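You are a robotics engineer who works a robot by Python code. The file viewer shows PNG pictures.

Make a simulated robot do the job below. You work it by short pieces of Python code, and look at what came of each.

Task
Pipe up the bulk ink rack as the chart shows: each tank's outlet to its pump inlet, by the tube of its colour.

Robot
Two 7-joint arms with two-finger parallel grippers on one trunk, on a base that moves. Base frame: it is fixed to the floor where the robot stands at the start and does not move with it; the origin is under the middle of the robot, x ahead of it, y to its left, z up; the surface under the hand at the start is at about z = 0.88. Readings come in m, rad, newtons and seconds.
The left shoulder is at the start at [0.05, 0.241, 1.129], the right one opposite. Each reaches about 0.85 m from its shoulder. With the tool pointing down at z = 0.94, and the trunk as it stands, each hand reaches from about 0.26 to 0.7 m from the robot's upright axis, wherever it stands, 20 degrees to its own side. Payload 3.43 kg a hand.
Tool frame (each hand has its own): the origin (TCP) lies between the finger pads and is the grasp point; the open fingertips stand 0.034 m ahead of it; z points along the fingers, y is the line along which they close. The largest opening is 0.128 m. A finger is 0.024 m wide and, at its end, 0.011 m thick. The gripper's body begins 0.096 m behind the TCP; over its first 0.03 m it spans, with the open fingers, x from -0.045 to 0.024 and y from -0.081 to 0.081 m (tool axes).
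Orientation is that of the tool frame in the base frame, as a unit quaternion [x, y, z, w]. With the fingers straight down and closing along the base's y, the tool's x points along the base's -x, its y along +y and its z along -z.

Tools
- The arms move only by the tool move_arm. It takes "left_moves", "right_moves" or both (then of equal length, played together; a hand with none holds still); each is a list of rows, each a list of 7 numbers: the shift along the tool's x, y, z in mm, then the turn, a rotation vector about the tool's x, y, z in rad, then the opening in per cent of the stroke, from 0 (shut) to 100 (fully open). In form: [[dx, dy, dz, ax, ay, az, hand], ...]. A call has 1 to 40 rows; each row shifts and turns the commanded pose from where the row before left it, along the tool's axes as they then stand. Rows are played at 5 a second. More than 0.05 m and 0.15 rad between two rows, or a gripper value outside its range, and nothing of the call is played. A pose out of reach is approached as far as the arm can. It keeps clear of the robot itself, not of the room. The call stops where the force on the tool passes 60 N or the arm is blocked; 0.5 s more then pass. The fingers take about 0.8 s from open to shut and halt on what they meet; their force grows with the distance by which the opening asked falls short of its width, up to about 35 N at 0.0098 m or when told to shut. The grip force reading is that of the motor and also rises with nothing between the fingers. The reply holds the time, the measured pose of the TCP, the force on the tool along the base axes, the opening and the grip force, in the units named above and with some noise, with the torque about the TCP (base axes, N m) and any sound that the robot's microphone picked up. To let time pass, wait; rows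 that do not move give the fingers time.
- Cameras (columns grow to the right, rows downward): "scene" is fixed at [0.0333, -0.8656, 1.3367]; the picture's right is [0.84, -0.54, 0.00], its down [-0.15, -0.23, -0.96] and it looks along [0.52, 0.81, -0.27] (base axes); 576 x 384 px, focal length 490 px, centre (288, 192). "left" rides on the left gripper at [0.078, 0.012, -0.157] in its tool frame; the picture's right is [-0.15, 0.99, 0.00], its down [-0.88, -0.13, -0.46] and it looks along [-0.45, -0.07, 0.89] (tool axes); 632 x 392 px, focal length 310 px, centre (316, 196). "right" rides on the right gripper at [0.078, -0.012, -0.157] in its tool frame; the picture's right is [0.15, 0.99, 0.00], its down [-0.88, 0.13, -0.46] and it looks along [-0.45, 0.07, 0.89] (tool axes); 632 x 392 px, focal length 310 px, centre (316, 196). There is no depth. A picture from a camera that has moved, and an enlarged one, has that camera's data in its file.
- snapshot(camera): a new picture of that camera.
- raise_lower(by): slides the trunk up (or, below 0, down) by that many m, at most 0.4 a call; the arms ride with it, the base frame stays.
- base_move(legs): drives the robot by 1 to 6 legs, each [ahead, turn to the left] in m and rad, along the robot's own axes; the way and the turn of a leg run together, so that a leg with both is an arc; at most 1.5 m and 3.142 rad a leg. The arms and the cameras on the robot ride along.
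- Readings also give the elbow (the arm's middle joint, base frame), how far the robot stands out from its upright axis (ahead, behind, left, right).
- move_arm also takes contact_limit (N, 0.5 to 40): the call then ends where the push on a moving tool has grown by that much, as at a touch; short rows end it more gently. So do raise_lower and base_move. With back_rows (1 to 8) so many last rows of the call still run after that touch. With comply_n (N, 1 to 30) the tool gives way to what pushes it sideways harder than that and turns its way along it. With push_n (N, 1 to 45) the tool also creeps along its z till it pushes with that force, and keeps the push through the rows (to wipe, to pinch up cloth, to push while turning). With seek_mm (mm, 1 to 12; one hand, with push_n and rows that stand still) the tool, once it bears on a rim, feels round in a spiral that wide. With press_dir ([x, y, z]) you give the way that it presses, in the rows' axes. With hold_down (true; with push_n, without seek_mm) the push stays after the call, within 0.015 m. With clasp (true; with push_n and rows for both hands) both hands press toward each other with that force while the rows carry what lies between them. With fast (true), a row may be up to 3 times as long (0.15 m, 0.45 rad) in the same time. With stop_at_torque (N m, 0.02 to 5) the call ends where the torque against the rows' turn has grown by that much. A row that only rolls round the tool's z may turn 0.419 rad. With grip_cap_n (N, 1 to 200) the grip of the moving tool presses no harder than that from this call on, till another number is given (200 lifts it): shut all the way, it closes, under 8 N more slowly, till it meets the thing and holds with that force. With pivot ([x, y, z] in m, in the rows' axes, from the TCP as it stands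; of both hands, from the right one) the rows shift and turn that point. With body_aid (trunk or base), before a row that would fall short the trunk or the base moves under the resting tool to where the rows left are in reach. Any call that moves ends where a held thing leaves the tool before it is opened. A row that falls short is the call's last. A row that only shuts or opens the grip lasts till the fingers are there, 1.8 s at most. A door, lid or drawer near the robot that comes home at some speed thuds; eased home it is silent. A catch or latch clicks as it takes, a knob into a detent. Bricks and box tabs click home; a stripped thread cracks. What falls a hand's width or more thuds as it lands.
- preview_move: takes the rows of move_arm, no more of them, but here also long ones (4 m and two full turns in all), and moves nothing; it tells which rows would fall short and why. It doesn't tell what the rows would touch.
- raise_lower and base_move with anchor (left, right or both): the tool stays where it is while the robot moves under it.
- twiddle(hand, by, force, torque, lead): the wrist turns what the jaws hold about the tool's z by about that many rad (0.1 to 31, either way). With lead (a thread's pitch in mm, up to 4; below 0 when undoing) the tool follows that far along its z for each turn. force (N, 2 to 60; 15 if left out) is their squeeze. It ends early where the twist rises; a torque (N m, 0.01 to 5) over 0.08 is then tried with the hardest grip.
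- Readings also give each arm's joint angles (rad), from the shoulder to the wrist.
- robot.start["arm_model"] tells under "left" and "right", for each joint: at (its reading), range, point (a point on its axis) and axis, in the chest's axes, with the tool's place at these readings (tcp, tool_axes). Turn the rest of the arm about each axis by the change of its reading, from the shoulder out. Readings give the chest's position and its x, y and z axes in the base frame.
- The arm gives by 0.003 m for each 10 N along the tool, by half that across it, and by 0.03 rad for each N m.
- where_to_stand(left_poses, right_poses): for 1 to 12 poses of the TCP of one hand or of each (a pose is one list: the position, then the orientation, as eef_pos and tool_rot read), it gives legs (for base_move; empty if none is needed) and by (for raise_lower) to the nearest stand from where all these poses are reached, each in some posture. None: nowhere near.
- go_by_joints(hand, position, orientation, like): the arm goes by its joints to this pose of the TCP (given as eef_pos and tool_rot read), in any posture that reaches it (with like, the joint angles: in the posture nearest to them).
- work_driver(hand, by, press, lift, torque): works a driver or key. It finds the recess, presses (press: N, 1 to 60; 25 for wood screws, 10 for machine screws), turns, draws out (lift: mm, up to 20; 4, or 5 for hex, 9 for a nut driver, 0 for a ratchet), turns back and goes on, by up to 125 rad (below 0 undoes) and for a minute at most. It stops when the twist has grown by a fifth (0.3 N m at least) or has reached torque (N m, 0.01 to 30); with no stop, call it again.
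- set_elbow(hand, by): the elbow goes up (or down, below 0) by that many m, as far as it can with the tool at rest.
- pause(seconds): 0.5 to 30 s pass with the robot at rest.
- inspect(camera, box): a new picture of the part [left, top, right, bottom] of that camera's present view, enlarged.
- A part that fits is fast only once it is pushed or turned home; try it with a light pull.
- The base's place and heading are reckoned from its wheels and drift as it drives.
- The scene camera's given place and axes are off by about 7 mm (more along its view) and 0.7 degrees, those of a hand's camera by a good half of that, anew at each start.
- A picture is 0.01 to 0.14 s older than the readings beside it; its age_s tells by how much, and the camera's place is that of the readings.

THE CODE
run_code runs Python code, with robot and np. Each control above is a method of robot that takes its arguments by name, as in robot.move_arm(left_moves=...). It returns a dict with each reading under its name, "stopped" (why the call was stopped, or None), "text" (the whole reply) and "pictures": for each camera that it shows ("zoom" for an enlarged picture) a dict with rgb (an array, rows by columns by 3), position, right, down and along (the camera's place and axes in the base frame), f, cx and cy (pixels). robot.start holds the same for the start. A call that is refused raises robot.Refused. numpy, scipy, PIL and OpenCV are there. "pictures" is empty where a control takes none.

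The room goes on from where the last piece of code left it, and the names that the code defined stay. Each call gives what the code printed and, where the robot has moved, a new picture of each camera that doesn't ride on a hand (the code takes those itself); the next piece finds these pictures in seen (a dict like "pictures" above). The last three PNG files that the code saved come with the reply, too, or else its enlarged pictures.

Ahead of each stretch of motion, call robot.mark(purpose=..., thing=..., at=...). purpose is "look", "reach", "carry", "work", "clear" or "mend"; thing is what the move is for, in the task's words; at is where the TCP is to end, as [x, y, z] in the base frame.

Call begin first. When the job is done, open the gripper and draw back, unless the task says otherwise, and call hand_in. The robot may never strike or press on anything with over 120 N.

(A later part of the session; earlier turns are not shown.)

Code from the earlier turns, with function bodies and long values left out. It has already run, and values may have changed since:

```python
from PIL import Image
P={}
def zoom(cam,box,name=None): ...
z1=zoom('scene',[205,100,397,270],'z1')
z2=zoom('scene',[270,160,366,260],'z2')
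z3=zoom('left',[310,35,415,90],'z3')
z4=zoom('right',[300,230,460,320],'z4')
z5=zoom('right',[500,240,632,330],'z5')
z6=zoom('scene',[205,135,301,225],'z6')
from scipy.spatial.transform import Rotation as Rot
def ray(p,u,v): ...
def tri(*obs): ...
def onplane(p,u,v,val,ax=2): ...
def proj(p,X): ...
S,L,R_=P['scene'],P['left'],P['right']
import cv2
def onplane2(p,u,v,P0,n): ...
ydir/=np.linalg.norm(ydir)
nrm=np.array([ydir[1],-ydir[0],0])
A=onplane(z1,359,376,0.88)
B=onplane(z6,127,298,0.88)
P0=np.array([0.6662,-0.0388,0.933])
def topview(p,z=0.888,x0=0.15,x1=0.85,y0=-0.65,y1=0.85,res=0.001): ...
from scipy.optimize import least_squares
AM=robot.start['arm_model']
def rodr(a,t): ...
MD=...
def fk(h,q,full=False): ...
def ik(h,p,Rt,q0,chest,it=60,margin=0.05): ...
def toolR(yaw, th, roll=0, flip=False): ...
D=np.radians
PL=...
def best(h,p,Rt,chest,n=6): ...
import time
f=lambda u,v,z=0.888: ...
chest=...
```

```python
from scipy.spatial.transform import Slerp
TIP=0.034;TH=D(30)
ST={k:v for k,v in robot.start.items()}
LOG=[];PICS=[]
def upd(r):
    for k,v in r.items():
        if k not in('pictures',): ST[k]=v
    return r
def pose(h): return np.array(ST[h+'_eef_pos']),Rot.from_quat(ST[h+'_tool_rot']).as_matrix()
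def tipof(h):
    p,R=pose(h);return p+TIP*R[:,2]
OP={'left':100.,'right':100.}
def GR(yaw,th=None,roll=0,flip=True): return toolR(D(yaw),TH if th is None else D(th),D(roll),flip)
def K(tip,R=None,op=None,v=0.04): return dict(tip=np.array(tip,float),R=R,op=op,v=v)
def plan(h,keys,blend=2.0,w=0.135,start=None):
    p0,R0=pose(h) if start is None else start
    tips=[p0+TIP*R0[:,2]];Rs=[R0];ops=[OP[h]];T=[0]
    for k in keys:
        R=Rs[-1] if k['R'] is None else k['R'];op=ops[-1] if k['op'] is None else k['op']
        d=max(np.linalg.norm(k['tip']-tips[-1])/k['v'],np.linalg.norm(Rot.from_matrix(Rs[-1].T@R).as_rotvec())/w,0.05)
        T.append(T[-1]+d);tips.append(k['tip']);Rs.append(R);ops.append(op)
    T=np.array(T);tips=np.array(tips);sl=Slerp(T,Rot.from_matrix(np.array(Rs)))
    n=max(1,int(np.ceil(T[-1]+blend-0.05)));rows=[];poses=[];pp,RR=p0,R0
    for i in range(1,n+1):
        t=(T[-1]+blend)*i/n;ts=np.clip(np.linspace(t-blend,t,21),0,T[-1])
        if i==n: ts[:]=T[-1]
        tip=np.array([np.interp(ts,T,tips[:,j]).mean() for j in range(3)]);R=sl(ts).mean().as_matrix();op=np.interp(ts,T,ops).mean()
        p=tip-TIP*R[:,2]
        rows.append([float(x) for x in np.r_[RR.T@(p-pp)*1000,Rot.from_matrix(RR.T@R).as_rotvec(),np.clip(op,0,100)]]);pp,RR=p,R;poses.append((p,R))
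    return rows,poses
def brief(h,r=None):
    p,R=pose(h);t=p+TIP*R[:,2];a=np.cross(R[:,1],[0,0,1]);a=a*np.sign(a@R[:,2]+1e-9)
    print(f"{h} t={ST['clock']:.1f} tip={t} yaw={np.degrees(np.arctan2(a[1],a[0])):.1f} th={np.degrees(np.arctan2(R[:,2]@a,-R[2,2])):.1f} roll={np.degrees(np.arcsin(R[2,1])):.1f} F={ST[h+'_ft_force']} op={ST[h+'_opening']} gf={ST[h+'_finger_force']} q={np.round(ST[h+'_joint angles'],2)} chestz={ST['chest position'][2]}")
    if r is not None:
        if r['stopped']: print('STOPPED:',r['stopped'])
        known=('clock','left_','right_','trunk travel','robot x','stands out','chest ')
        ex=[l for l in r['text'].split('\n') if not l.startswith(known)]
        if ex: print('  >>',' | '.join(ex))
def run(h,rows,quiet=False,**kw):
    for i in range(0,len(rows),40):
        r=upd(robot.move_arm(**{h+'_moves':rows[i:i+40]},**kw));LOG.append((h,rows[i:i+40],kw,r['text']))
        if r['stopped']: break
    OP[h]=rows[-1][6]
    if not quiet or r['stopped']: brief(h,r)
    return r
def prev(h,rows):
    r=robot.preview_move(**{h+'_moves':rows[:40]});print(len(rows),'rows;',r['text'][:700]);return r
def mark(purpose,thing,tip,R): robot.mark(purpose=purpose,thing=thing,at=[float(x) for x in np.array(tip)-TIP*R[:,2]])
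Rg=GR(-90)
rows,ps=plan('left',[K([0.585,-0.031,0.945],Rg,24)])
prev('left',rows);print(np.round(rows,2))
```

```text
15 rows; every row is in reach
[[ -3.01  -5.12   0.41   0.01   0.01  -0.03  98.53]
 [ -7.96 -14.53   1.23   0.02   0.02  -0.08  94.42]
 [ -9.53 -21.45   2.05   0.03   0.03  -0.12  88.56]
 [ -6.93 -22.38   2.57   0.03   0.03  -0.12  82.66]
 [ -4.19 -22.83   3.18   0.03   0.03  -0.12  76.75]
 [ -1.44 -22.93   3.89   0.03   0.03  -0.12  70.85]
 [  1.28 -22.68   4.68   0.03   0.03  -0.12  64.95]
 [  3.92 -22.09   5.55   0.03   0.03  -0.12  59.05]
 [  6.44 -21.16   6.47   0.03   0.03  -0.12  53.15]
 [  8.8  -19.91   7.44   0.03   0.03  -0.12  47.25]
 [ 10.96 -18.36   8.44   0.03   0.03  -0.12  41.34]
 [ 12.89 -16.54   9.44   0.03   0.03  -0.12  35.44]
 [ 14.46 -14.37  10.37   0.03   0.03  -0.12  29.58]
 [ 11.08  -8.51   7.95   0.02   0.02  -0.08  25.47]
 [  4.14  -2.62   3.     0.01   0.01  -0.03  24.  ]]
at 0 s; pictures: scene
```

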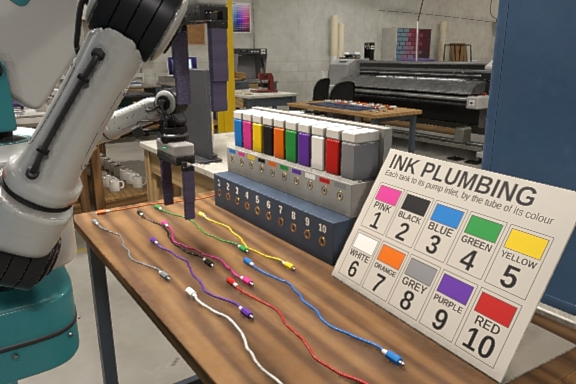

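```python
def hires(cam,n=3,box=None,keep=True):
    W,H=(576,384) if cam=='scene' else (632,392)
    r=upd(robot.snapshot(camera=cam));b=r['pictures'][cam]
    out=dict(b);out['f']=b['f']*n;out['cx']=b['cx']*n;out['cy']=b['cy']*n
    im=cv2.resize(b['rgb'],(W*n,H*n),interpolation=cv2.INTER_CUBIC)
    for i in range(n):
        for j in range(n):
            bx=[W*i/n,H*j/n,W*(i+1)/n,H*(j+1)/n]
            if box is not None and (bx[2]<=box[0] or bx[0]>=box[2] or bx[3]<=box[1] or bx[1]>=box[3]): continue
            z=robot.inspect(camera=cam,box=[int(np.floor(bx[0])),int(np.floor(bx[1])),int(np.ceil(bx[2])),int(np.ceil(bx[3]))])['pictures']['zoom']
            s=z['f']/out['f'];U,V=np.meshgrid(np.arange(W*i,W*(i+1))+0.5,np.arange(H*j,H*(j+1))+0.5)
            im[H*j:H*(j+1),W*i:W*(i+1)]=cv2.remap(z['rgb'],((U-out['cx'])*s+z['cx']-0.5).astype(np.float32),((V-out['cy'])*s+z['cy']-0.5).astype(np.float32),cv2.INTER_CUBIC,borderMode=cv2.BORDER_REPLICATE)
    out['rgb']=im;out['cam']=cam;out['clock']=ST['clock']
    if cam!='scene': out['tool']=pose(cam);out['opening']=ST[cam+'_opening']
    if keep: PICS.append(out)
    return out
t0=time.time()
HL0=hires('left');HR0=hires('right');HS0=hires('scene')
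print(time.time()-t0,ST['clock'])
rows,ps=plan('left',[K([0.585,-0.031,0.945],Rg,24)])
mark('reach','yellow tube, right plug',[0.587,-0.031,0.889],Rg)
r=run('left',rows)
HL1=hires('left')
Image.fromarray(HL0['rgb']).save('a.png');Image.fromarray(HL1['rgb']).save('b.png')
```

```text
13.389164924621582 0.0
left t=3.9 tip=[ 0.5838 -0.0306  0.9454] yaw=-90.1 th=29.9 roll=0.2 F=[0.2, -0.2, 0.5] op=0.0357 gf=0.1 q=[ 1.57  0.23 -1.38  1.   -1.3   1.37 -0.82] chestz=1.1279
  >> left joints allow a turn about the tool's z of: [2.094, -4.189]
at 4 s; pictures: scene, a.png, b.png
```

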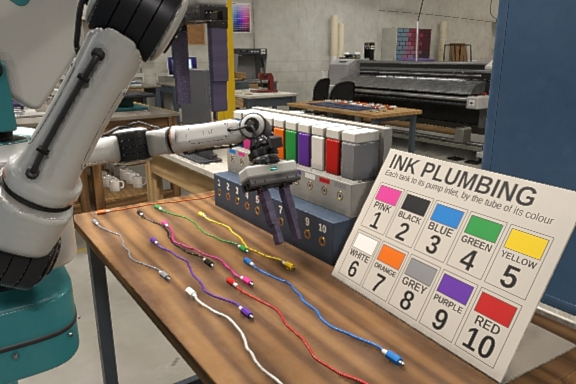

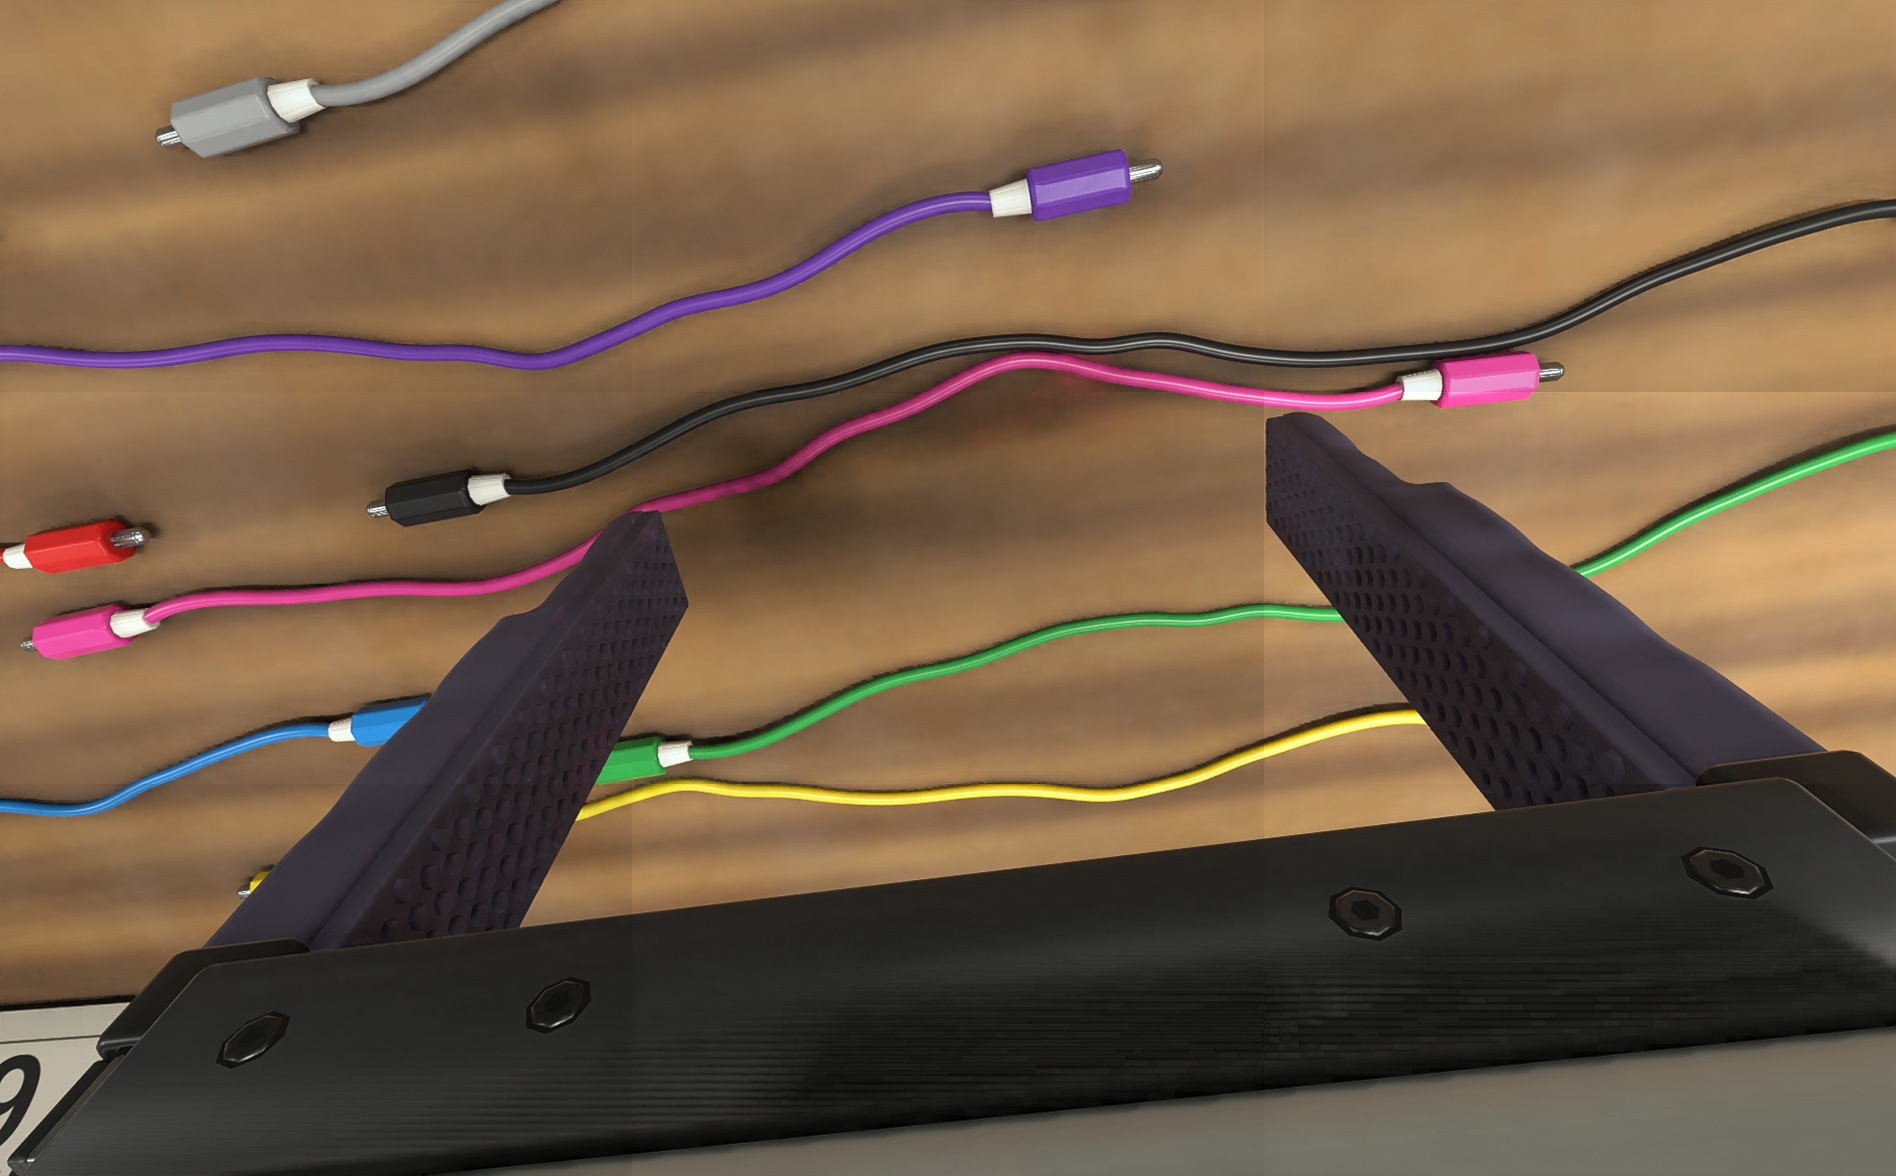

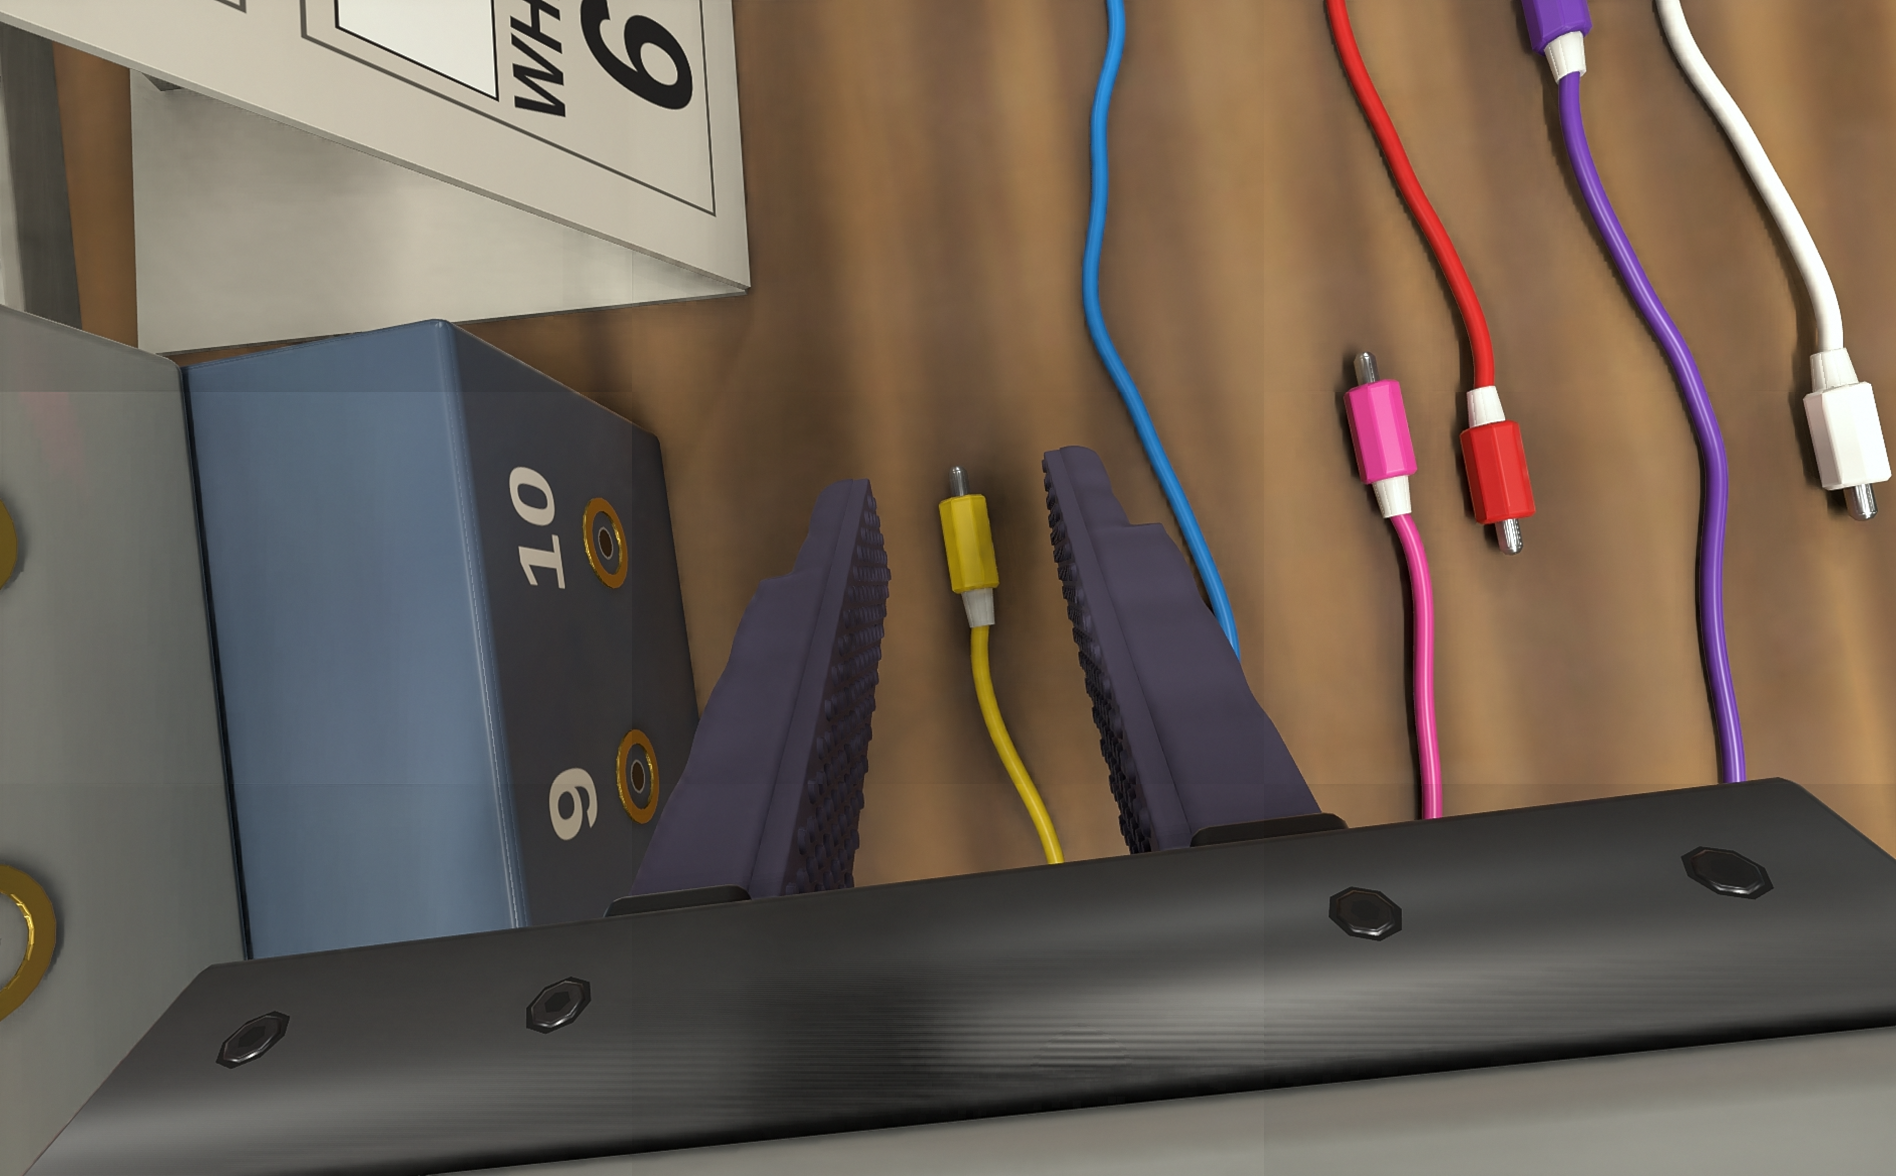

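```python
print(ST['left_opening'],ST['left_eef_pos'],ST['left_tool_rot'],HL1['tool'][0],ST['robot x, y, heading'])
def crop(p,c,r=40,s=4,marks=()):
    u0,v0=int(round(c[0]))-r,int(round(c[1]))-r
    M=np.array([[s,0,-u0*s+(s-1)/2],[0,s,-v0*s+(s-1)/2]],float)
    im=cv2.warpAffine(p['rgb'],M,(2*r*s,2*r*s),flags=cv2.INTER_CUBIC)
    for m in marks:
        x,y=(m[0]-u0)*s-0.5,(m[1]-v0)*s-0.5
        for a,b in(((-9,0),(-3,0)),((3,0),(9,0)),((0,-9),(0,-3)),((0,3),(0,9))): cv2.line(im,(int(round(x+a[0])),int(round(y+a[1]))),(int(round(x+b[0])),int(round(y+b[1]))),(0,255,255),1)
    return im
def montage(ims,nc,name):
    while len(ims)%nc: ims=ims+[np.zeros_like(ims[0])]
    Image.fromarray(np.vstack([np.hstack(ims[i:i+nc]) for i in range(0,len(ims),nc)])).save(name)
OBS=[(HL0,'pinkRt',21,645),(HL0,'pinkRb',152,620),(HL0,'redLt',148,535),(HL0,'yelRt',238,891),(HL0,'blkRt',367,511),(HL0,'purLt',1161,167),(HL0,'pinkLt',1564,371),(HL0,'greyRt',155,138),
(HL1,'yelRt',957,466),(HL1,'pinkRt',1364,352),(HL1,'pinkRb',1396,515),(HL1,'redLt',1514,555),(HL1,'whiLt',1866,520),(HL1,'P10',605,543),(HL1,'P9',638,776),
(HL0,'f1',1268,420),(HL0,'f2',1268,521),(HL0,'f3',660,512),(HL0,'f4',688,604),(HL1,'f',868,480),(HL1,'f',1044,455)]
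ims=[]
for p,nm,u,v in OBS:
    im=crop(p,(u,v),20,4,[(u,v)]);cv2.putText(im,nm,(2,12),0,0.45,(255,255,255),1);ims.append(im)
montage(ims,7,'a.png')
```

```text
0.0357 [0.5839, -0.0136, 0.9749] [0.683, -0.683, 0.181, 0.184] [ 0.5839 -0.0136  0.9749] [0.0014, 0.0003, -0.003]
at 4 s; pictures: a.png
```

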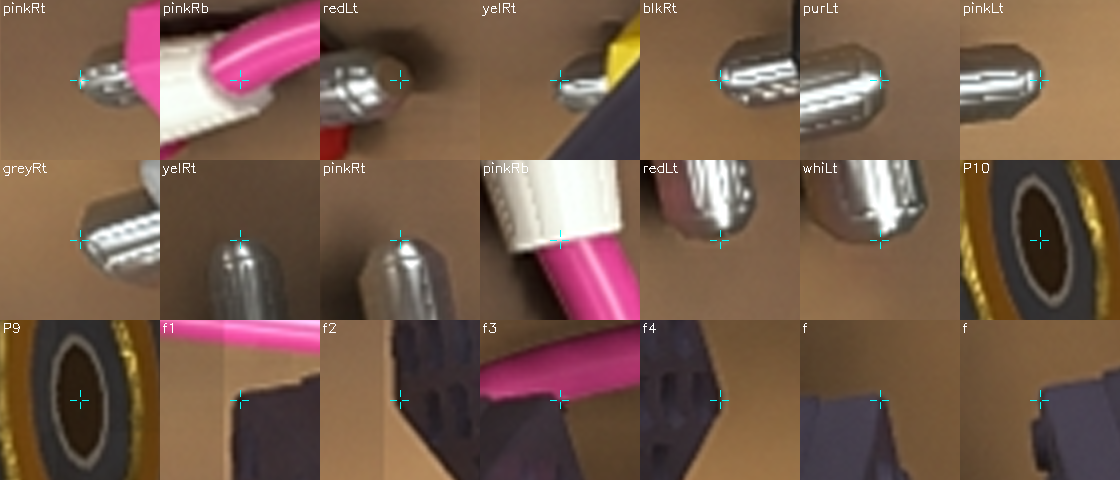

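```python
G={'pinkRt':onplane(HL1,1364,352,0.888),'redLt':onplane(HL1,1514,555,0.888),'yelRt':onplane(HL1,957,466,0.888),'whiLt':onplane(HL1,1866,520,0.888),
'blkRt':onplane(HL0,367,511,0.888),'purLt':onplane(HL0,1161,167,0.888),'pinkLt':onplane(HL0,1564,371,0.888),'greyRt':onplane(HL0,155,138,0.888)}
ims=[]
for p in (HR0,HS0):
  for nm,X in G.items():
    c=np.round(proj(p,X));im=crop(p,c,20,4,[c]);cv2.putText(im,nm,(2,12),0,0.45,(255,255,255),1);ims.append(im);print(nm,X,c)
montage(ims,8,'a.png')
```

```text
pinkRt [ 0.4678 -0.0661  0.888 ] [1007.  465.]
redLt [ 0.4367 -0.0052  0.888 ] [1111.  432.]
yelRt [ 0.5835 -0.0499  0.888 ] [1001.  625.]
whiLt [ 0.3466 -0.0028  0.888 ] [1150.  285.]
blkRt [0.4477 0.0647 0.888 ] [1215.  464.]
purLt [0.3855 0.3139 0.888 ] [1629.  425.]
pinkLt [0.4569 0.4276 0.888 ] [1738.  552.]
greyRt [0.3405 0.0549 0.888 ] [1249.  289.]
pinkRt [ 0.4678 -0.0661  0.888 ] [759. 854.]
redLt [ 0.4367 -0.0052  0.888 ] [678. 832.]
yelRt [ 0.5835 -0.0499  0.888 ] [888. 806.]
whiLt [ 0.3466 -0.0028  0.888 ] [554. 863.]
blkRt [0.4477 0.0647 0.888 ] [649. 794.]
purLt [0.3855 0.3139 0.888 ] [459. 710.]
pinkLt [0.4569 0.4276 0.888 ] [494. 659.]
greyRt [0.3405 0.0549 0.888 ] [515. 833.]
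at 4 s; pictures: a.png
```

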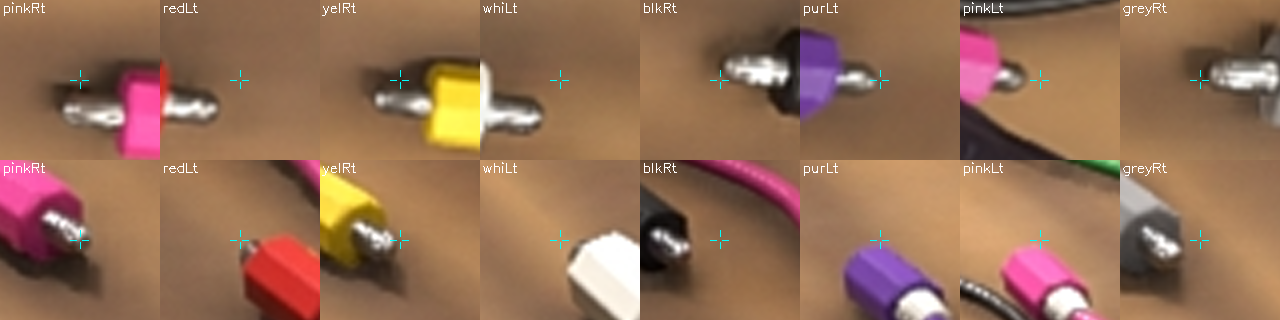

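```python
for z in (z1,z2,z6): z['cam']='scene'
for z in (z4,z5): z['cam']='right'
def o(p,nm,c,x,y): return (p,nm,c[0]+(x-80)/4,c[1]+(y-80)/4)
OB=[(HL0,'pinkRt',21.5,645),(HL0,'redLt',147,535),(HL0,'yelRt',237.5,892),(HL0,'blkRt',367,511),(HL0,'purLt',1162,167),(HL0,'pinkLt',1564,371),(HL0,'greyRt',155.5,138),
(HL1,'yelRt',957,466),(HL1,'pinkRt',1364,352),(HL1,'redLt',1513,554),(HL1,'whiLt',1865,520),(HL1,'P10',605.5,543),(HL1,'P9',638,776),
o(HR0,'pinkRt',(1007,465),63,111),o(HR0,'redLt',(1111,432),58,109),o(HR0,'yelRt',(1001,625),55,98),o(HR0,'whiLt',(1150,285),62,118),o(HR0,'blkRt',(1215,464),85,68),o(HR0,'purLt',(1629,425),75,78),o(HR0,'pinkLt',(1738,552),65,77),o(HR0,'greyRt',(1249,289),90,74),
o(HS0,'pinkRt',(759,854),82,80),o(HS0,'yelRt',(888,806),69,84),o(HS0,'blkRt',(649,794),43,90),o(HS0,'greyRt',(515,833),53,92),
(z4,'P10',128,120),(z4,'P9',233,130),(z4,'P8',337,140),(z4,'P7',440,150),(z4,'P6',542,159),(z5,'P1',329,165),
(z2,'P10',304,312),(z2,'P9',246,285),(z2,'P8',193,260),(z2,'P7',144,236),(z2,'P6',98,214),(z6,'P1',144,245),(z6,'P3',220.5,282),(z2,'T10',372,137),(z2,'T9',312,117),(z6,'T1',201,101),(z6,'T5',371.5,160),(z6,'T8',531,215)]
FO=[(HL0,[0.012,0.064,0.034],1268,420,0.0015),(HL0,[-0.012,0.064,0.034],1268,521,0.0015),(HL0,[0.012,-0.064,0.034],660,512,0.0015),(HL0,[-0.012,-0.064,0.034],688,604,0.0015)]
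CAL={c:np.zeros(6) for c in('left','right','scene')}
def cor(p,cal=None):
    c=(CAL if cal is None else cal)[p['cam']]
    Rm=np.array([p['right'],p['down'],p['along']]).T;U,_,Vt=np.linalg.svd(Rm);Rm=U@Vt
    R2=Rm@Rot.from_rotvec(c[3:]).as_matrix();q=dict(p);q.update(position=p['position']+Rm@c[:3],right=R2[:,0],down=R2[:,1],along=R2[:,2]);return q
RK=np.array([0.666,-0.039,0.933,D(1.5),0.056,0.05,0.1])
def sock(nm,rk=None):
    rk=RK if rk is None else rk;k=int(nm[1:]);n=np.array([np.cos(rk[3]),np.sin(rk[3]),0]);t=np.array([-n[1],n[0],0])
    return rk[:3]+t*rk[4]*(10-k)+(n*rk[5]+np.array([0,0,rk[6]]))*(nm[0]=='T')
def issock(n): return n[0] in 'PT' and n[1:].isdigit()
EXTRA=[]
def bundle(verbose=True):
    global CAL,RK,ZP,PTS
    names=sorted({ob[1] for ob in OB if not issock(ob[1])})
    x0=np.r_[CAL['left'],CAL['right'],CAL['scene'],RK,0.888,np.concatenate([onplane(*[(ob[0],ob[2],ob[3]) for ob in OB if ob[1]==n][0],0.888)[:2] for n in names])]
    pics={id(ob[0]):ob[0] for ob in OB+FO}
    hp=[i for i,p in pics.items() if p['cam']!='scene' and p is not z4 and p is not z5]
    x0=np.r_[x0,np.zeros(3*len(hp))]
    def un(x):
        cal=dict(left=x[:6],right=x[6:12],scene=x[12:18]);return cal,x[18:25],x[25],{n:np.r_[x[26+2*i:28+2*i],x[25]] for i,n in enumerate(names)}
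    def res(x):
        cal,rk,zp,pts=un(x);C={i:cor(p,cal) for i,p in pics.items()};r=[]
        dj=x[26+2*len(names):].reshape(-1,3)
        for p,nm,u,v in OB:
            X=sock(nm,rk) if issock(nm) else pts[nm];c=C[id(p)]
            if id(p) in hp: X=X+dj[hp.index(id(p))]
            d=(X-c['position'])@c['along']
            r+=list((proj(c,X)-[u,v])/np.hypot(1.0,0.0002*c['f']/d))
        for p,Xt,u,v,s in FO:
            X=p['tool'][0]+p['tool'][1]@np.array(Xt);c=C[id(p)];d=(X-c['position'])@c['along']
            r+=list((proj(c,X)-[u,v])*d/c['f']/s)
        for c,s in(('left',0.55),('right',0.55),('scene',1)): r+=list(cal[c]/(s*np.array([0.004,0.004,0.008,D(0.5),D(0.5),D(0.5)])))
        r+=list(dj.ravel()/0.0003)
        for f in EXTRA: r+=list(f(cal,rk,zp))
        return np.array(r)
    s=least_squares(res,x0,x_scale=0.001,loss='soft_l1',f_scale=2);CAL,RK,ZP,PTS=un(s.x);sd=np.sqrt(np.diag(np.linalg.inv(s.jac.T@s.jac)))
    if verbose:
        for i,c in enumerate(('left','right','scene')): print(c,CAL[c][:3]*1000,np.degrees(CAL[c][3:]),'sd',sd[6*i:6*i+3]*1000)
        print('rack',RK,np.degrees(RK[3]),'sd',sd[18:25]*1000,'zp',ZP,sd[25]*1000,'rms',np.sqrt(np.mean(s.fun**2)))
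        print([(ob[0]['cam'][0],ob[1],np.round(s.fun[2*i:2*i+2],1).tolist()) for i,ob in enumerate(OB) if np.abs(s.fun[2*i:2*i+2]).max()>1.8], np.round(s.fun[2*len(OB):2*len(OB)+2*len(FO)],1))
bundle()
c=cor(HL1)
a=onplane(c,957,466,ZP);b=onplane(c,982,625,ZP);print(a,b,np.linalg.norm(a-b),np.degrees(np.arctan2(*(a-b)[[1,0]])))
print([onplane(c,u,v,ZP) for u,v in((962,495),(976,589),(940,520),(991,515))])
print('corner',tri((c,659,436),(cor(z4),57,61),(cor(z1),359,376)))
```

```text
left [-4.28   -0.6465  4.8113] [0.1003 0.0888 0.2329] sd [0.8329 0.8528 1.775 ]
right [ 0.6727 -0.5322  7.4824] [-0.0936  0.1614 -0.2082] sd [1.3439 1.7358 2.461 ]
scene [-1.8111 -3.7102 -1.7917] [-0.1229  0.4264  0.2074] sd [2.8003 2.5557 4.0854]
rack [ 0.6714 -0.0366  0.93    0.03    0.0558  0.0502  0.0997] 1.7170271745437158 sd [0.7684 0.833  2.0556 2.8939 0.2142 0.6406 0.5727] zp 0.8881642535967604 1.8406613973609254 rms 0.5071646405986658
[('l', 'redLt', [-2.1, 0.2])] [-0.5  0.2 -0.6  0.9  0.4 -0.6  0.8  0.2]
[ 0.5872 -0.0509  0.8882] [ 0.586  -0.0061  0.8882] 0.04483672751082336 -88.50249474899464
[array([ 0.5869, -0.0426,  0.8882]), array([ 0.5864, -0.0162,  0.8882]), array([ 0.5939, -0.0365,  0.8882]), array([ 0.5796, -0.036 ,  0.8882])]
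corner (array([ 0.6736, -0.0738,  0.8811]), [np.float64(0.0006404338248316826), np.float64(0.0006719022426193038), np.float64(3.240162265484647e-05)])
at 4 s; pictures: none, as the robot has not moved
```

```python
def line(h,d,n,op=None):
    p,R=pose(h);s=R.T@np.array(d)*1000/n
    return [[float(s[0]),float(s[1]),float(s[2]),0,0,0,OP[h] if op is None else op]]*n
Rg=GR(-88.5)
rows,_=plan('left',[K([0.5866,-0.029,0.8945],Rg,v=0.02)],blend=1.5)
r=run('left',rows)
rows=line('left',[0,0,-0.011],11)+line('left',[0,0,0.001],1)
r=run('left',rows,contact_limit=2.5,back_rows=1)
print(r['text'])
```

```text
left t=5.2 tip=[ 0.5875 -0.0295  0.8923] yaw=-88.8 th=30.2 roll=-0.2 F=[-0.8, 0.3, -0.4] op=0.0308 gf=0.0 q=[ 1.48  0.25 -1.4   1.03 -1.34  1.28 -0.82] chestz=1.1279
  >> left joints allow a turn about the tool's z of: [2.094, -3.84]
left t=8.3 tip=[ 0.5883 -0.0295  0.8871] yaw=-88.8 th=30.2 roll=-0.2 F=[-0.2, 0.0, 0.4] op=0.0308 gf=0.1 q=[ 1.47  0.25 -1.41  1.02 -1.35  1.27 -0.83] chestz=1.1279
  >> left joints allow a turn about the tool's z of: [2.094, -3.84] | a touch in row 11; it went on from row 12
clock: 8.3
left_eef_pos: [0.5878, -0.0124, 0.9165]
left_tool_rot: [0.69, -0.676, 0.187, 0.181]
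left_ft_force: [-0.2, 0.0, 0.4]
left_ft_torque: [0.01, -0.02, 0.0]
left_opening: 0.0308
left_finger_force: 0.1
left_joint angles: [1.473, 0.25, -1.407, 1.025, -1.346, 1.271, -0.831]
left_elbow: [0.356, 0.2976, 1.1044]
right_eef_pos: [0.3522, -0.1211, 1.2924]
right_tool_rot: [0.0, 1.0, 0.001, 0.0]
right_ft_force: [0.0, 0.0, -0.1]
right_ft_torque: [-0.02, -0.01, -0.03]
right_opening: 0.1278
right_finger_force: 0.1
right_joint angles: [2.646, 0.368, -1.826, 1.264, -0.639, 2.009, -2.159]
right_elbow: [0.195, -0.3359, 1.3907]
left joints allow a turn about the tool's z of: [2.094, -3.84]
a touch in row 11; it went on from row 12
trunk travel left (down, up): [-0.3, 0.101]
robot x, y, heading: [0.0014, 0.0003, -0.003]
stands out: [0.652, 0.28, 0.367, 0.405]
chest position: [-0.0, -0.0013, 1.1279]
chest axes: [[1.0, 0.0, 0.0], [0.0, 1.0, 0.0], [0.0, 0.0, 1.0]]
at 8 s; pictures: scene
```

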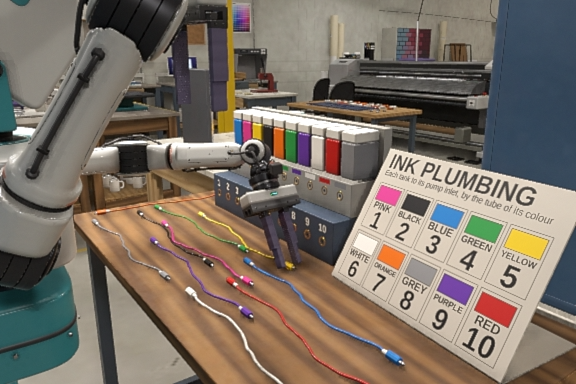

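```python
MOUNT={}
for h in('left','right'):
    p=P[h];Rm=np.array([p['right'],p['down'],p['along']]).T
    p0=np.array(robot.start[h+'_eef_pos']);R0=Rot.from_quat(robot.start[h+'_tool_rot']).as_matrix()
    MOUNT[h]=(R0.T@(p['position']-p0),R0.T@Rm);print(MOUNT[h])
def toolfrom(p):
    t,Rc=MOUNT[p['cam']];Rm=np.array([p['right'],p['down'],p['along']]).T
    R=Rot.from_matrix(Rm@Rc.T).as_matrix();return p['position']-R@t,R
print(toolfrom(HL1),HL1['tool'])
def zoomat(cam,X,w=100):
    b=robot.snapshot(camera=cam)['pictures'][cam];b['cam']=cam
    u,v=proj(cor(b),X);W,H=b['rgb'].shape[1::-1];hh=w*H/W
    l=int(np.clip(u-w/2,0,W-w));t=int(np.clip(v-hh/2,0,H-hh))
    z=robot.inspect(camera=cam,box=[l,t,int(l+w),int(t+hh)])['pictures']['zoom'];z['cam']=cam
    if cam!='scene': z['tool']=toolfrom(z)
    return z
za=zoomat('left',tipof('left'),120)
r=run('left',[[0,0,0,0,0,0,0]])
zb=zoomat('left',tipof('left'),120)
print(za['tool'][0],zb['tool'][0],ST['left_eef_pos'])
montage([za['rgb'],zb['rgb']],2,'a.png')
```

```text
(array([ 0.0787,  0.0115, -0.1565]), array([[-0.1455, -0.8802, -0.4518],
       [ 0.9894, -0.1299, -0.0654],
       [-0.0012, -0.4565,  0.8897]]))
(array([ 0.0768, -0.011 , -0.1579]), array([[ 0.1449, -0.8808, -0.4508],
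       [ 0.9894,  0.1296,  0.0647],
       [ 0.0015, -0.4553,  0.8903]]))
(array([ 0.5848, -0.0119,  0.9743]), array([[ 0.0031, -1.    ,  0.0008],
       [-0.8659, -0.0031, -0.5003],
       [ 0.5003,  0.0009, -0.8659]])) (array([ 0.5839, -0.0136,  0.9749]), array([[ 0.0011, -1.    , -0.0041],
       [-0.8667,  0.0011, -0.4988],
       [ 0.4988,  0.0041, -0.8667]]))
left t=9.1 tip=[ 0.5877 -0.0278  0.8871] yaw=-88.3 th=30.1 roll=-0.1 F=[0.5, -0.4, -0.5] op=0.0125 gf=35.1 q=[ 1.47  0.25 -1.41  1.03 -1.35  1.27 -0.83] chestz=1.1279
  >> left joints allow a turn about the tool's z of: [2.094, -3.84]
[ 0.5866 -0.0106  0.9164] [ 0.5868 -0.0094  0.9165] [0.5871, -0.0108, 0.9165]
at 9 s; pictures: scene, a.png
```

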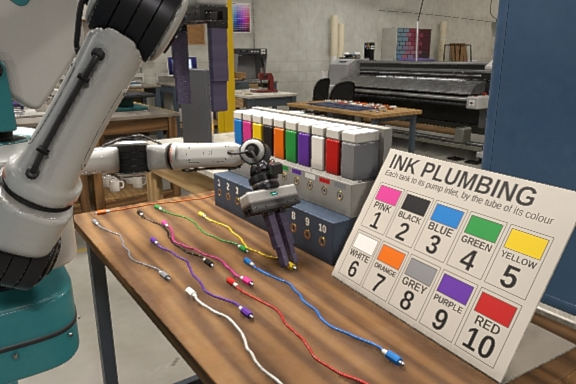

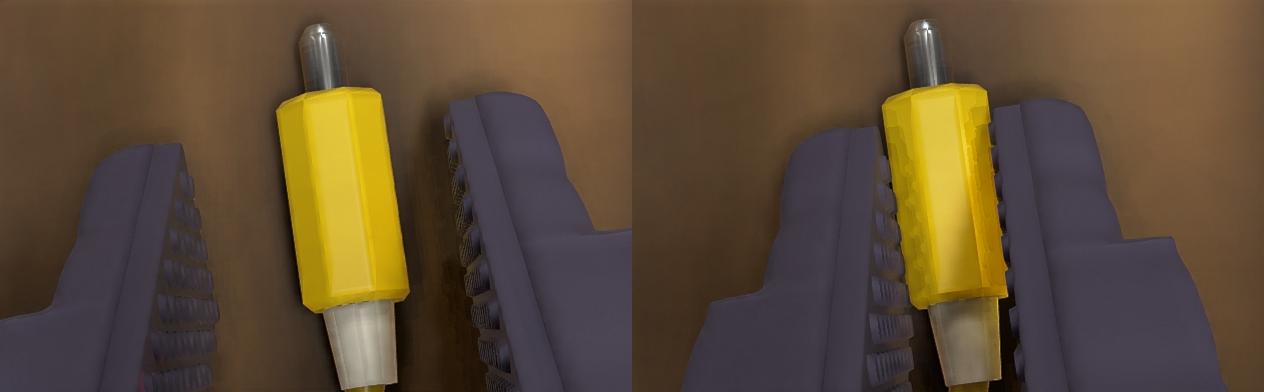

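```python
def nvec(): return np.array([np.cos(RK[3]),np.sin(RK[3]),0])
UP=np.array([0,0,1.])
Rs=GR(np.degrees(RK[3]));s=sock('P5');print(s)
pre=s-nvec()*0.040
t=tipof('left')
rows,ps=plan('left',[K(t+[-0.005,0.005,0.04],v=0.025),K([0.585,0.20,0.96],GR(-8)),K(pre,Rs,v=0.02)])
prev('left',rows)
mark('carry','yellow tube to pump inlet 5',s-nvec()*0.014,Rs)
r=run('left',rows);print('target',pre)
HL2=hires('left');print(toolfrom(HL2)[0],ST['left_eef_pos'])
for i in range(3): print(robot.snapshot(camera='left')['pictures']['left']['position'])
Image.fromarray(HL2['rgb']).resize((1264,784),Image.LANCZOS).save('a.png')
```

```text
[0.663  0.2423 0.93  ]
18 rows; every row is in reach
left t=13.1 tip=[0.6237 0.2386 0.9308] yaw=1.8 th=30.2 roll=-0.1 F=[-0.2, -0.7, 0.3] op=0.0125 gf=35.4 q=[ 1.63  0.8  -1.55  1.67 -1.94  1.31  0.94] chestz=1.1322
  >> left joints allow a turn about the tool's z of: [4.014, -2.094]
target [0.623  0.2411 0.93  ]
[0.6037 0.2383 0.9594] [0.6066, 0.238, 0.9602]
[0.5936 0.2259 1.1342]
[0.5936 0.2259 1.1342]
[0.5936 0.2259 1.1342]
at 13 s; pictures: scene, a.png
```

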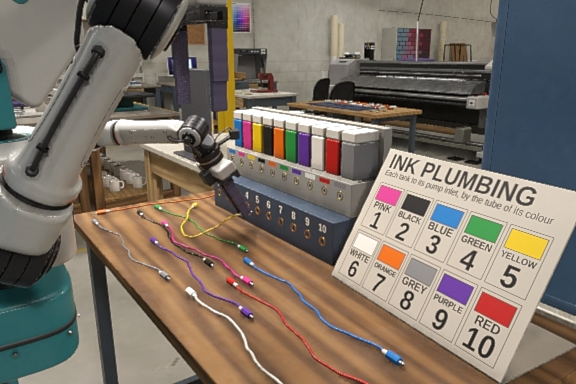

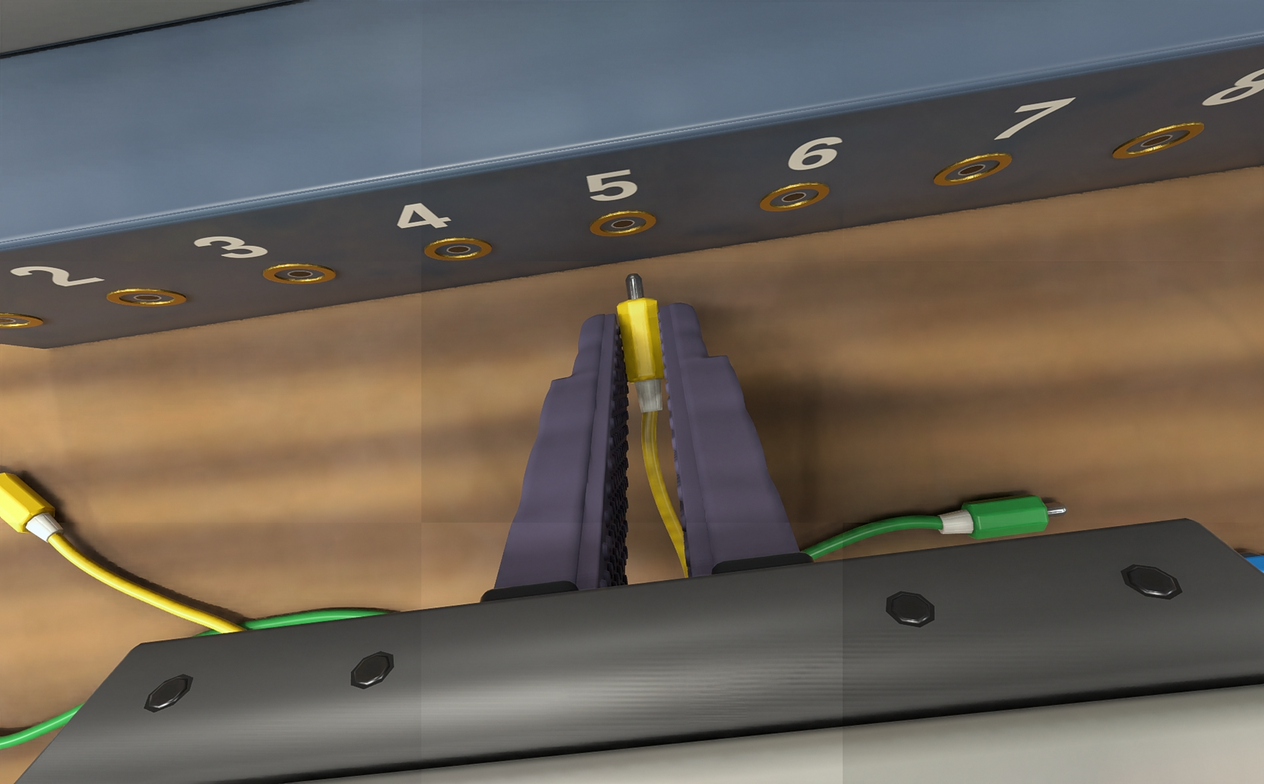

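```python
for i in range(3):
    r=upd(robot.pause(seconds=0.5));p,R=pose('left');b=robot.snapshot(camera='left')['pictures']['left']
    Rm=np.array([b['right'],b['down'],b['along']]).T
    print(ST['clock'],p,ST['left_tool_rot'],'cam',b['position'],R.T@(b['position']-p),np.degrees(Rot.from_matrix((R@MOUNT['left'][1]).T@Rm).as_rotvec()),'fk',fk('left',ST['left_joint angles'])[0]+ST['chest position'],ST['robot x, y, heading'])
zs=zoom('scene',[130,150,300,265],'a')
c=cor(HL2)
ims=[]
for k in range(3,9):
    q=proj(c,sock(f'P{k}'));print(k,q);ims.append(crop(HL2,np.round(q),25,4,[q]))
ims.append(crop(HL2,(949,412),25,4,[(949,412)]));ims.append(crop(HL2,(977,616),25,4,[(977,616)]))
montage(ims,4,'b.png')
```

```text
13.6 [0.6065 0.2377 0.9605] [0.965, 0.015, 0.26, -0.005] cam [0.5933 0.2256 1.1346] [ 0.0757  0.0114 -0.1574] [-0.0285 -0.0587  0.1599] fk [0.6052 0.2382 0.9607] [0.0014, 0.0003, -0.003]
14.1 [0.6065 0.2377 0.9607] [0.966, 0.014, 0.26, -0.005] cam [0.5933 0.2256 1.1347] [ 0.0756  0.0113 -0.1573] [ 0.008  -0.0357  0.0468] fk [0.6048 0.2388 0.9606] [0.0014, 0.0003, -0.003]
14.6 [0.6065 0.2378 0.9606] [0.965, 0.015, 0.26, -0.005] cam [0.5933 0.2257 1.1347] [ 0.0757  0.0114 -0.1574] [-0.017  -0.0564  0.1535] fk [0.6048 0.2388 0.9606] [0.0014, 0.0003, -0.003]
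3 [445.3129 404.0365]
4 [683.3709 367.0209]
5 [930.1569 328.6482]
6 [1186.1598  288.8424]
7 [1451.9057  247.5216]
8 [1727.9617  204.5978]
at 15 s; pictures: scene, a.png, b.png
```

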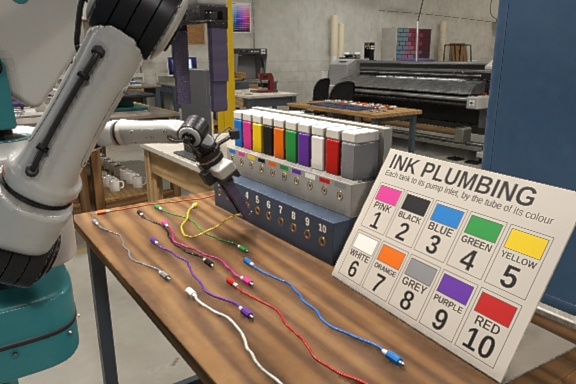

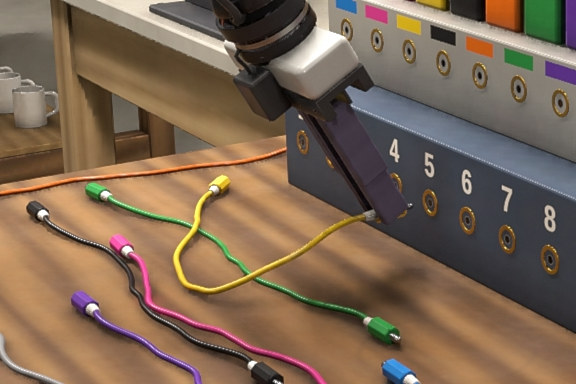

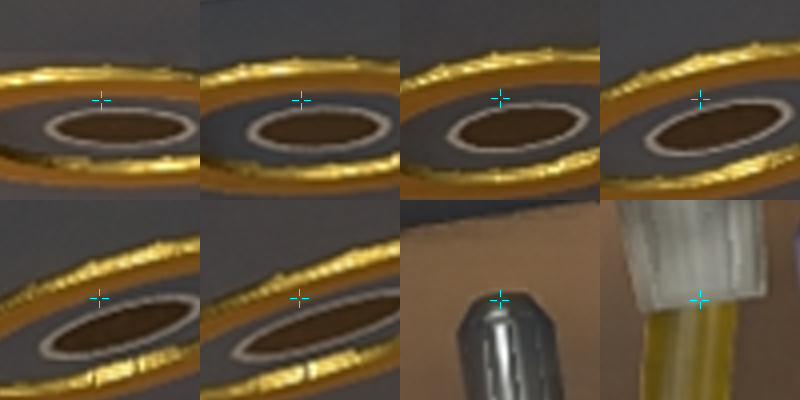

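```python
MOUNT['left']=(np.array([0.0775,0.0115,-0.157]),MOUNT['left'][1]);MOUNT['right']=(np.array([0.0775,-0.0115,-0.157]),MOUNT['right'][1])
for p in (HL0,HL1,HL2,HR0,za,zb): p['tool']=toolfrom(p)
print(HR0['tool'][0]-robot.start['right_eef_pos'],HL0['tool'][0]-robot.start['left_eef_pos'])
OB+=[(HL2,'P3',450,411),(HL2,'P4',687.5,374.2),(HL2,'P5',934.2,336),(HL2,'P6',1190.5,295.8),(HL2,'P7',1457.2,254.8),(HL2,'P8',1734.2,211.8)]
def intool(p,X): return p['tool'][1].T@(X-p['tool'][0])
def ex1(cal,rk,zp):
    c=cor(zb,cal)
    return [intool(zb,onplane(c,289,20,zp))[1]/0.0003,intool(zb,onplane(c,341,383,zp))[1]/0.0003,(zp-0.8866)/0.0006]
EXTRA[:]=[ex1]
bundle()
c=cor(zb);A=intool(zb,onplane(c,289,20,ZP));B=intool(zb,onplane(c,341,383,ZP));print('in hand',A,B,np.linalg.norm(A-B))
pin=HL2['tool'][0]+HL2['tool'][1]@A;bo=HL2['tool'][0]+HL2['tool'][1]@B
print(proj(cor(HL2),pin),proj(cor(HL2),bo),'seen (952,410.8) (977.5,616.8)')
print('pin',pin,'sock',sock('P5'),sock('P5')-pin)
print('scene',proj(cor(dict(zs,cam='scene')),pin),proj(cor(dict(zs,cam='scene')),sock('P5')))
zq=zoomat('scene',pin,96);Image.fromarray(crop(zq,proj(cor(zq),pin+[0.008,0,0]),100,3,[proj(cor(zq),pin),proj(cor(zq),sock('P5'))])).save('a.png')
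```

```text
[0.0007 0.0005 0.0009] [-0.0012 -0.     -0.0005]
left [-3.5968 -1.9201  5.3426] [ 0.0843 -0.0332  0.2259] sd [0.4098 0.7413 0.7904]
right [-0.0494 -0.7074  6.2231] [-0.0129  0.1028 -0.204 ] sd [1.2027 1.5937 1.8969]
scene [-2.4286 -2.2731 -5.8321] [-0.0988  0.4678  0.1483] sd [2.482  2.049  3.4837]
rack [ 0.6711 -0.0379  0.9292  0.0302  0.0559  0.0503  0.1   ] 1.7331277769693694 sd [0.4977 0.5701 0.8065 1.6259 0.132  0.6075 0.547 ] zp 0.886634004951897 0.5612714480857005 rms 0.504517181423965
[('l', 'redLt', [-2.5, 0.3])] [-0.6  0.1 -0.7  0.8  0.  -0.6  0.4  0.2]
in hand [ 0.0203 -0.0004  0.0466] [-0.019   0.0001  0.0237] 0.04552411979437364
[947.6013 409.7622] [977.2221 616.5386] seen (952,410.8) (977.5,616.8)
pin [0.6459 0.24   0.9295] sock [0.6627 0.2413 0.9292] [ 0.0168  0.0014 -0.0003]
scene [412.7166 205.7369] [429.8008 202.1798]
at 15 s; pictures: a.png
```

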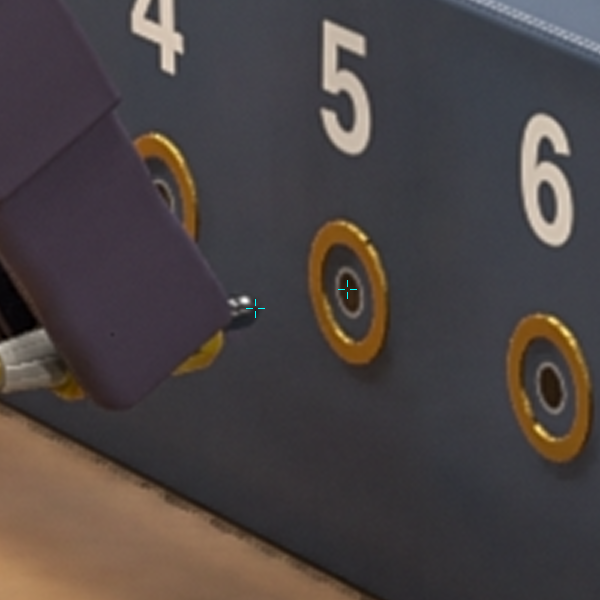

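```python
def campose(h):
    b=robot.snapshot(camera=h)['pictures'][h];b['cam']=h;return toolfrom(b)
def pose(h): return campose(h)
def tipof(h):
    p,R=pose(h);return p+TIP*R[:,2]
def align_target(h,pic,pin,boot,s,gap,maxrot=D(6)):
    p,R=pic['tool'];a=pin-boot;a/=np.linalg.norm(a);n=nvec()
    rv=np.cross(a,n);ang=np.linalg.norm(rv)
    if ang>maxrot: rv*=maxrot/ang
    dR=Rot.from_rotvec(rv).as_matrix();R2=dR@R
    p2=s-n*gap+dR@(p-pin)
    return p2+TIP*R2[:,2],R2,np.degrees(rv)
c=cor(HL2);pin=onplane(c,952,410.8,0.9295);bo=onplane(c,977.5,616.8,bo[2])
s=sock('P5');tp,R2,rv=align_target('left',HL2,pin,bo,s,0.003);print(pin,bo,tp,rv)
mark('work','push yellow plug into pump inlet 5',tp+nvec()*0.012,R2)
rows,_=plan('left',[K(tp,R2,v=0.008)],blend=1)
r=run('left',rows)
zq=zoomat('left',s-nvec()*0.01,110);Image.fromarray(zq['rgb']).save('a.png')
print(tipof('left'),tp)
def push(h,F=18,seek=3,n=3):
    p,R=pose(h);d=R.T@nvec()
    r=run(h,[[0,0,0,0,0,0,0]]*n,push_n=F,seek_mm=seek,press_dir=[float(x) for x in d]);return r
r=push('left')
zq2=zoomat('left',s-nvec()*0.01,110);zq3=zoomat('scene',s-nvec()*0.02,96)
montage([zq['rgb'],zq2['rgb']],2,'a.png');Image.fromarray(zq3['rgb']).save('b.png')
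```

```text
[0.6455 0.239  0.9295] [0.6003 0.2381 0.9295] [0.6361 0.2409 0.9298] [ 0.0007 -0.0245  0.5821]
left t=15.5 tip=[0.638  0.2418 0.9297] yaw=2.2 th=30.0 roll=-0.1 F=[-0.3, -0.5, -0.6] op=0.0126 gf=34.9 q=[ 1.62  0.77 -1.55  1.59 -1.94  1.3   0.91] chestz=1.1322
  >> left joints allow a turn about the tool's z of: [3.84, -2.094]
[0.638  0.2418 0.9297] [0.6361 0.2409 0.9298]
left t=20.5 tip=[0.6532 0.2417 0.9304] yaw=1.4 th=21.2 roll=0.4 F=[-5.7, 0.7, 1.8] op=0.0124 gf=35.1 q=[ 1.64  0.64 -1.52  1.31 -1.78  1.38  0.71] chestz=1.1322
STOPPED: stopped in row 3 (left hand): it sank and bears again, or is held from two sides; the commanded pose is now the measured one
  >> left joints allow a turn about the tool's z of: [3.665, -2.269] | the left tool went since the first touch: [0.0135, 0.0012, 0.0027] | heard: snap | stopped in row 3 (left hand): it sank and bears again, or is held from two sides; the commanded pose is now the measured one
at 21 s; pictures: scene, a.png, b.png
```

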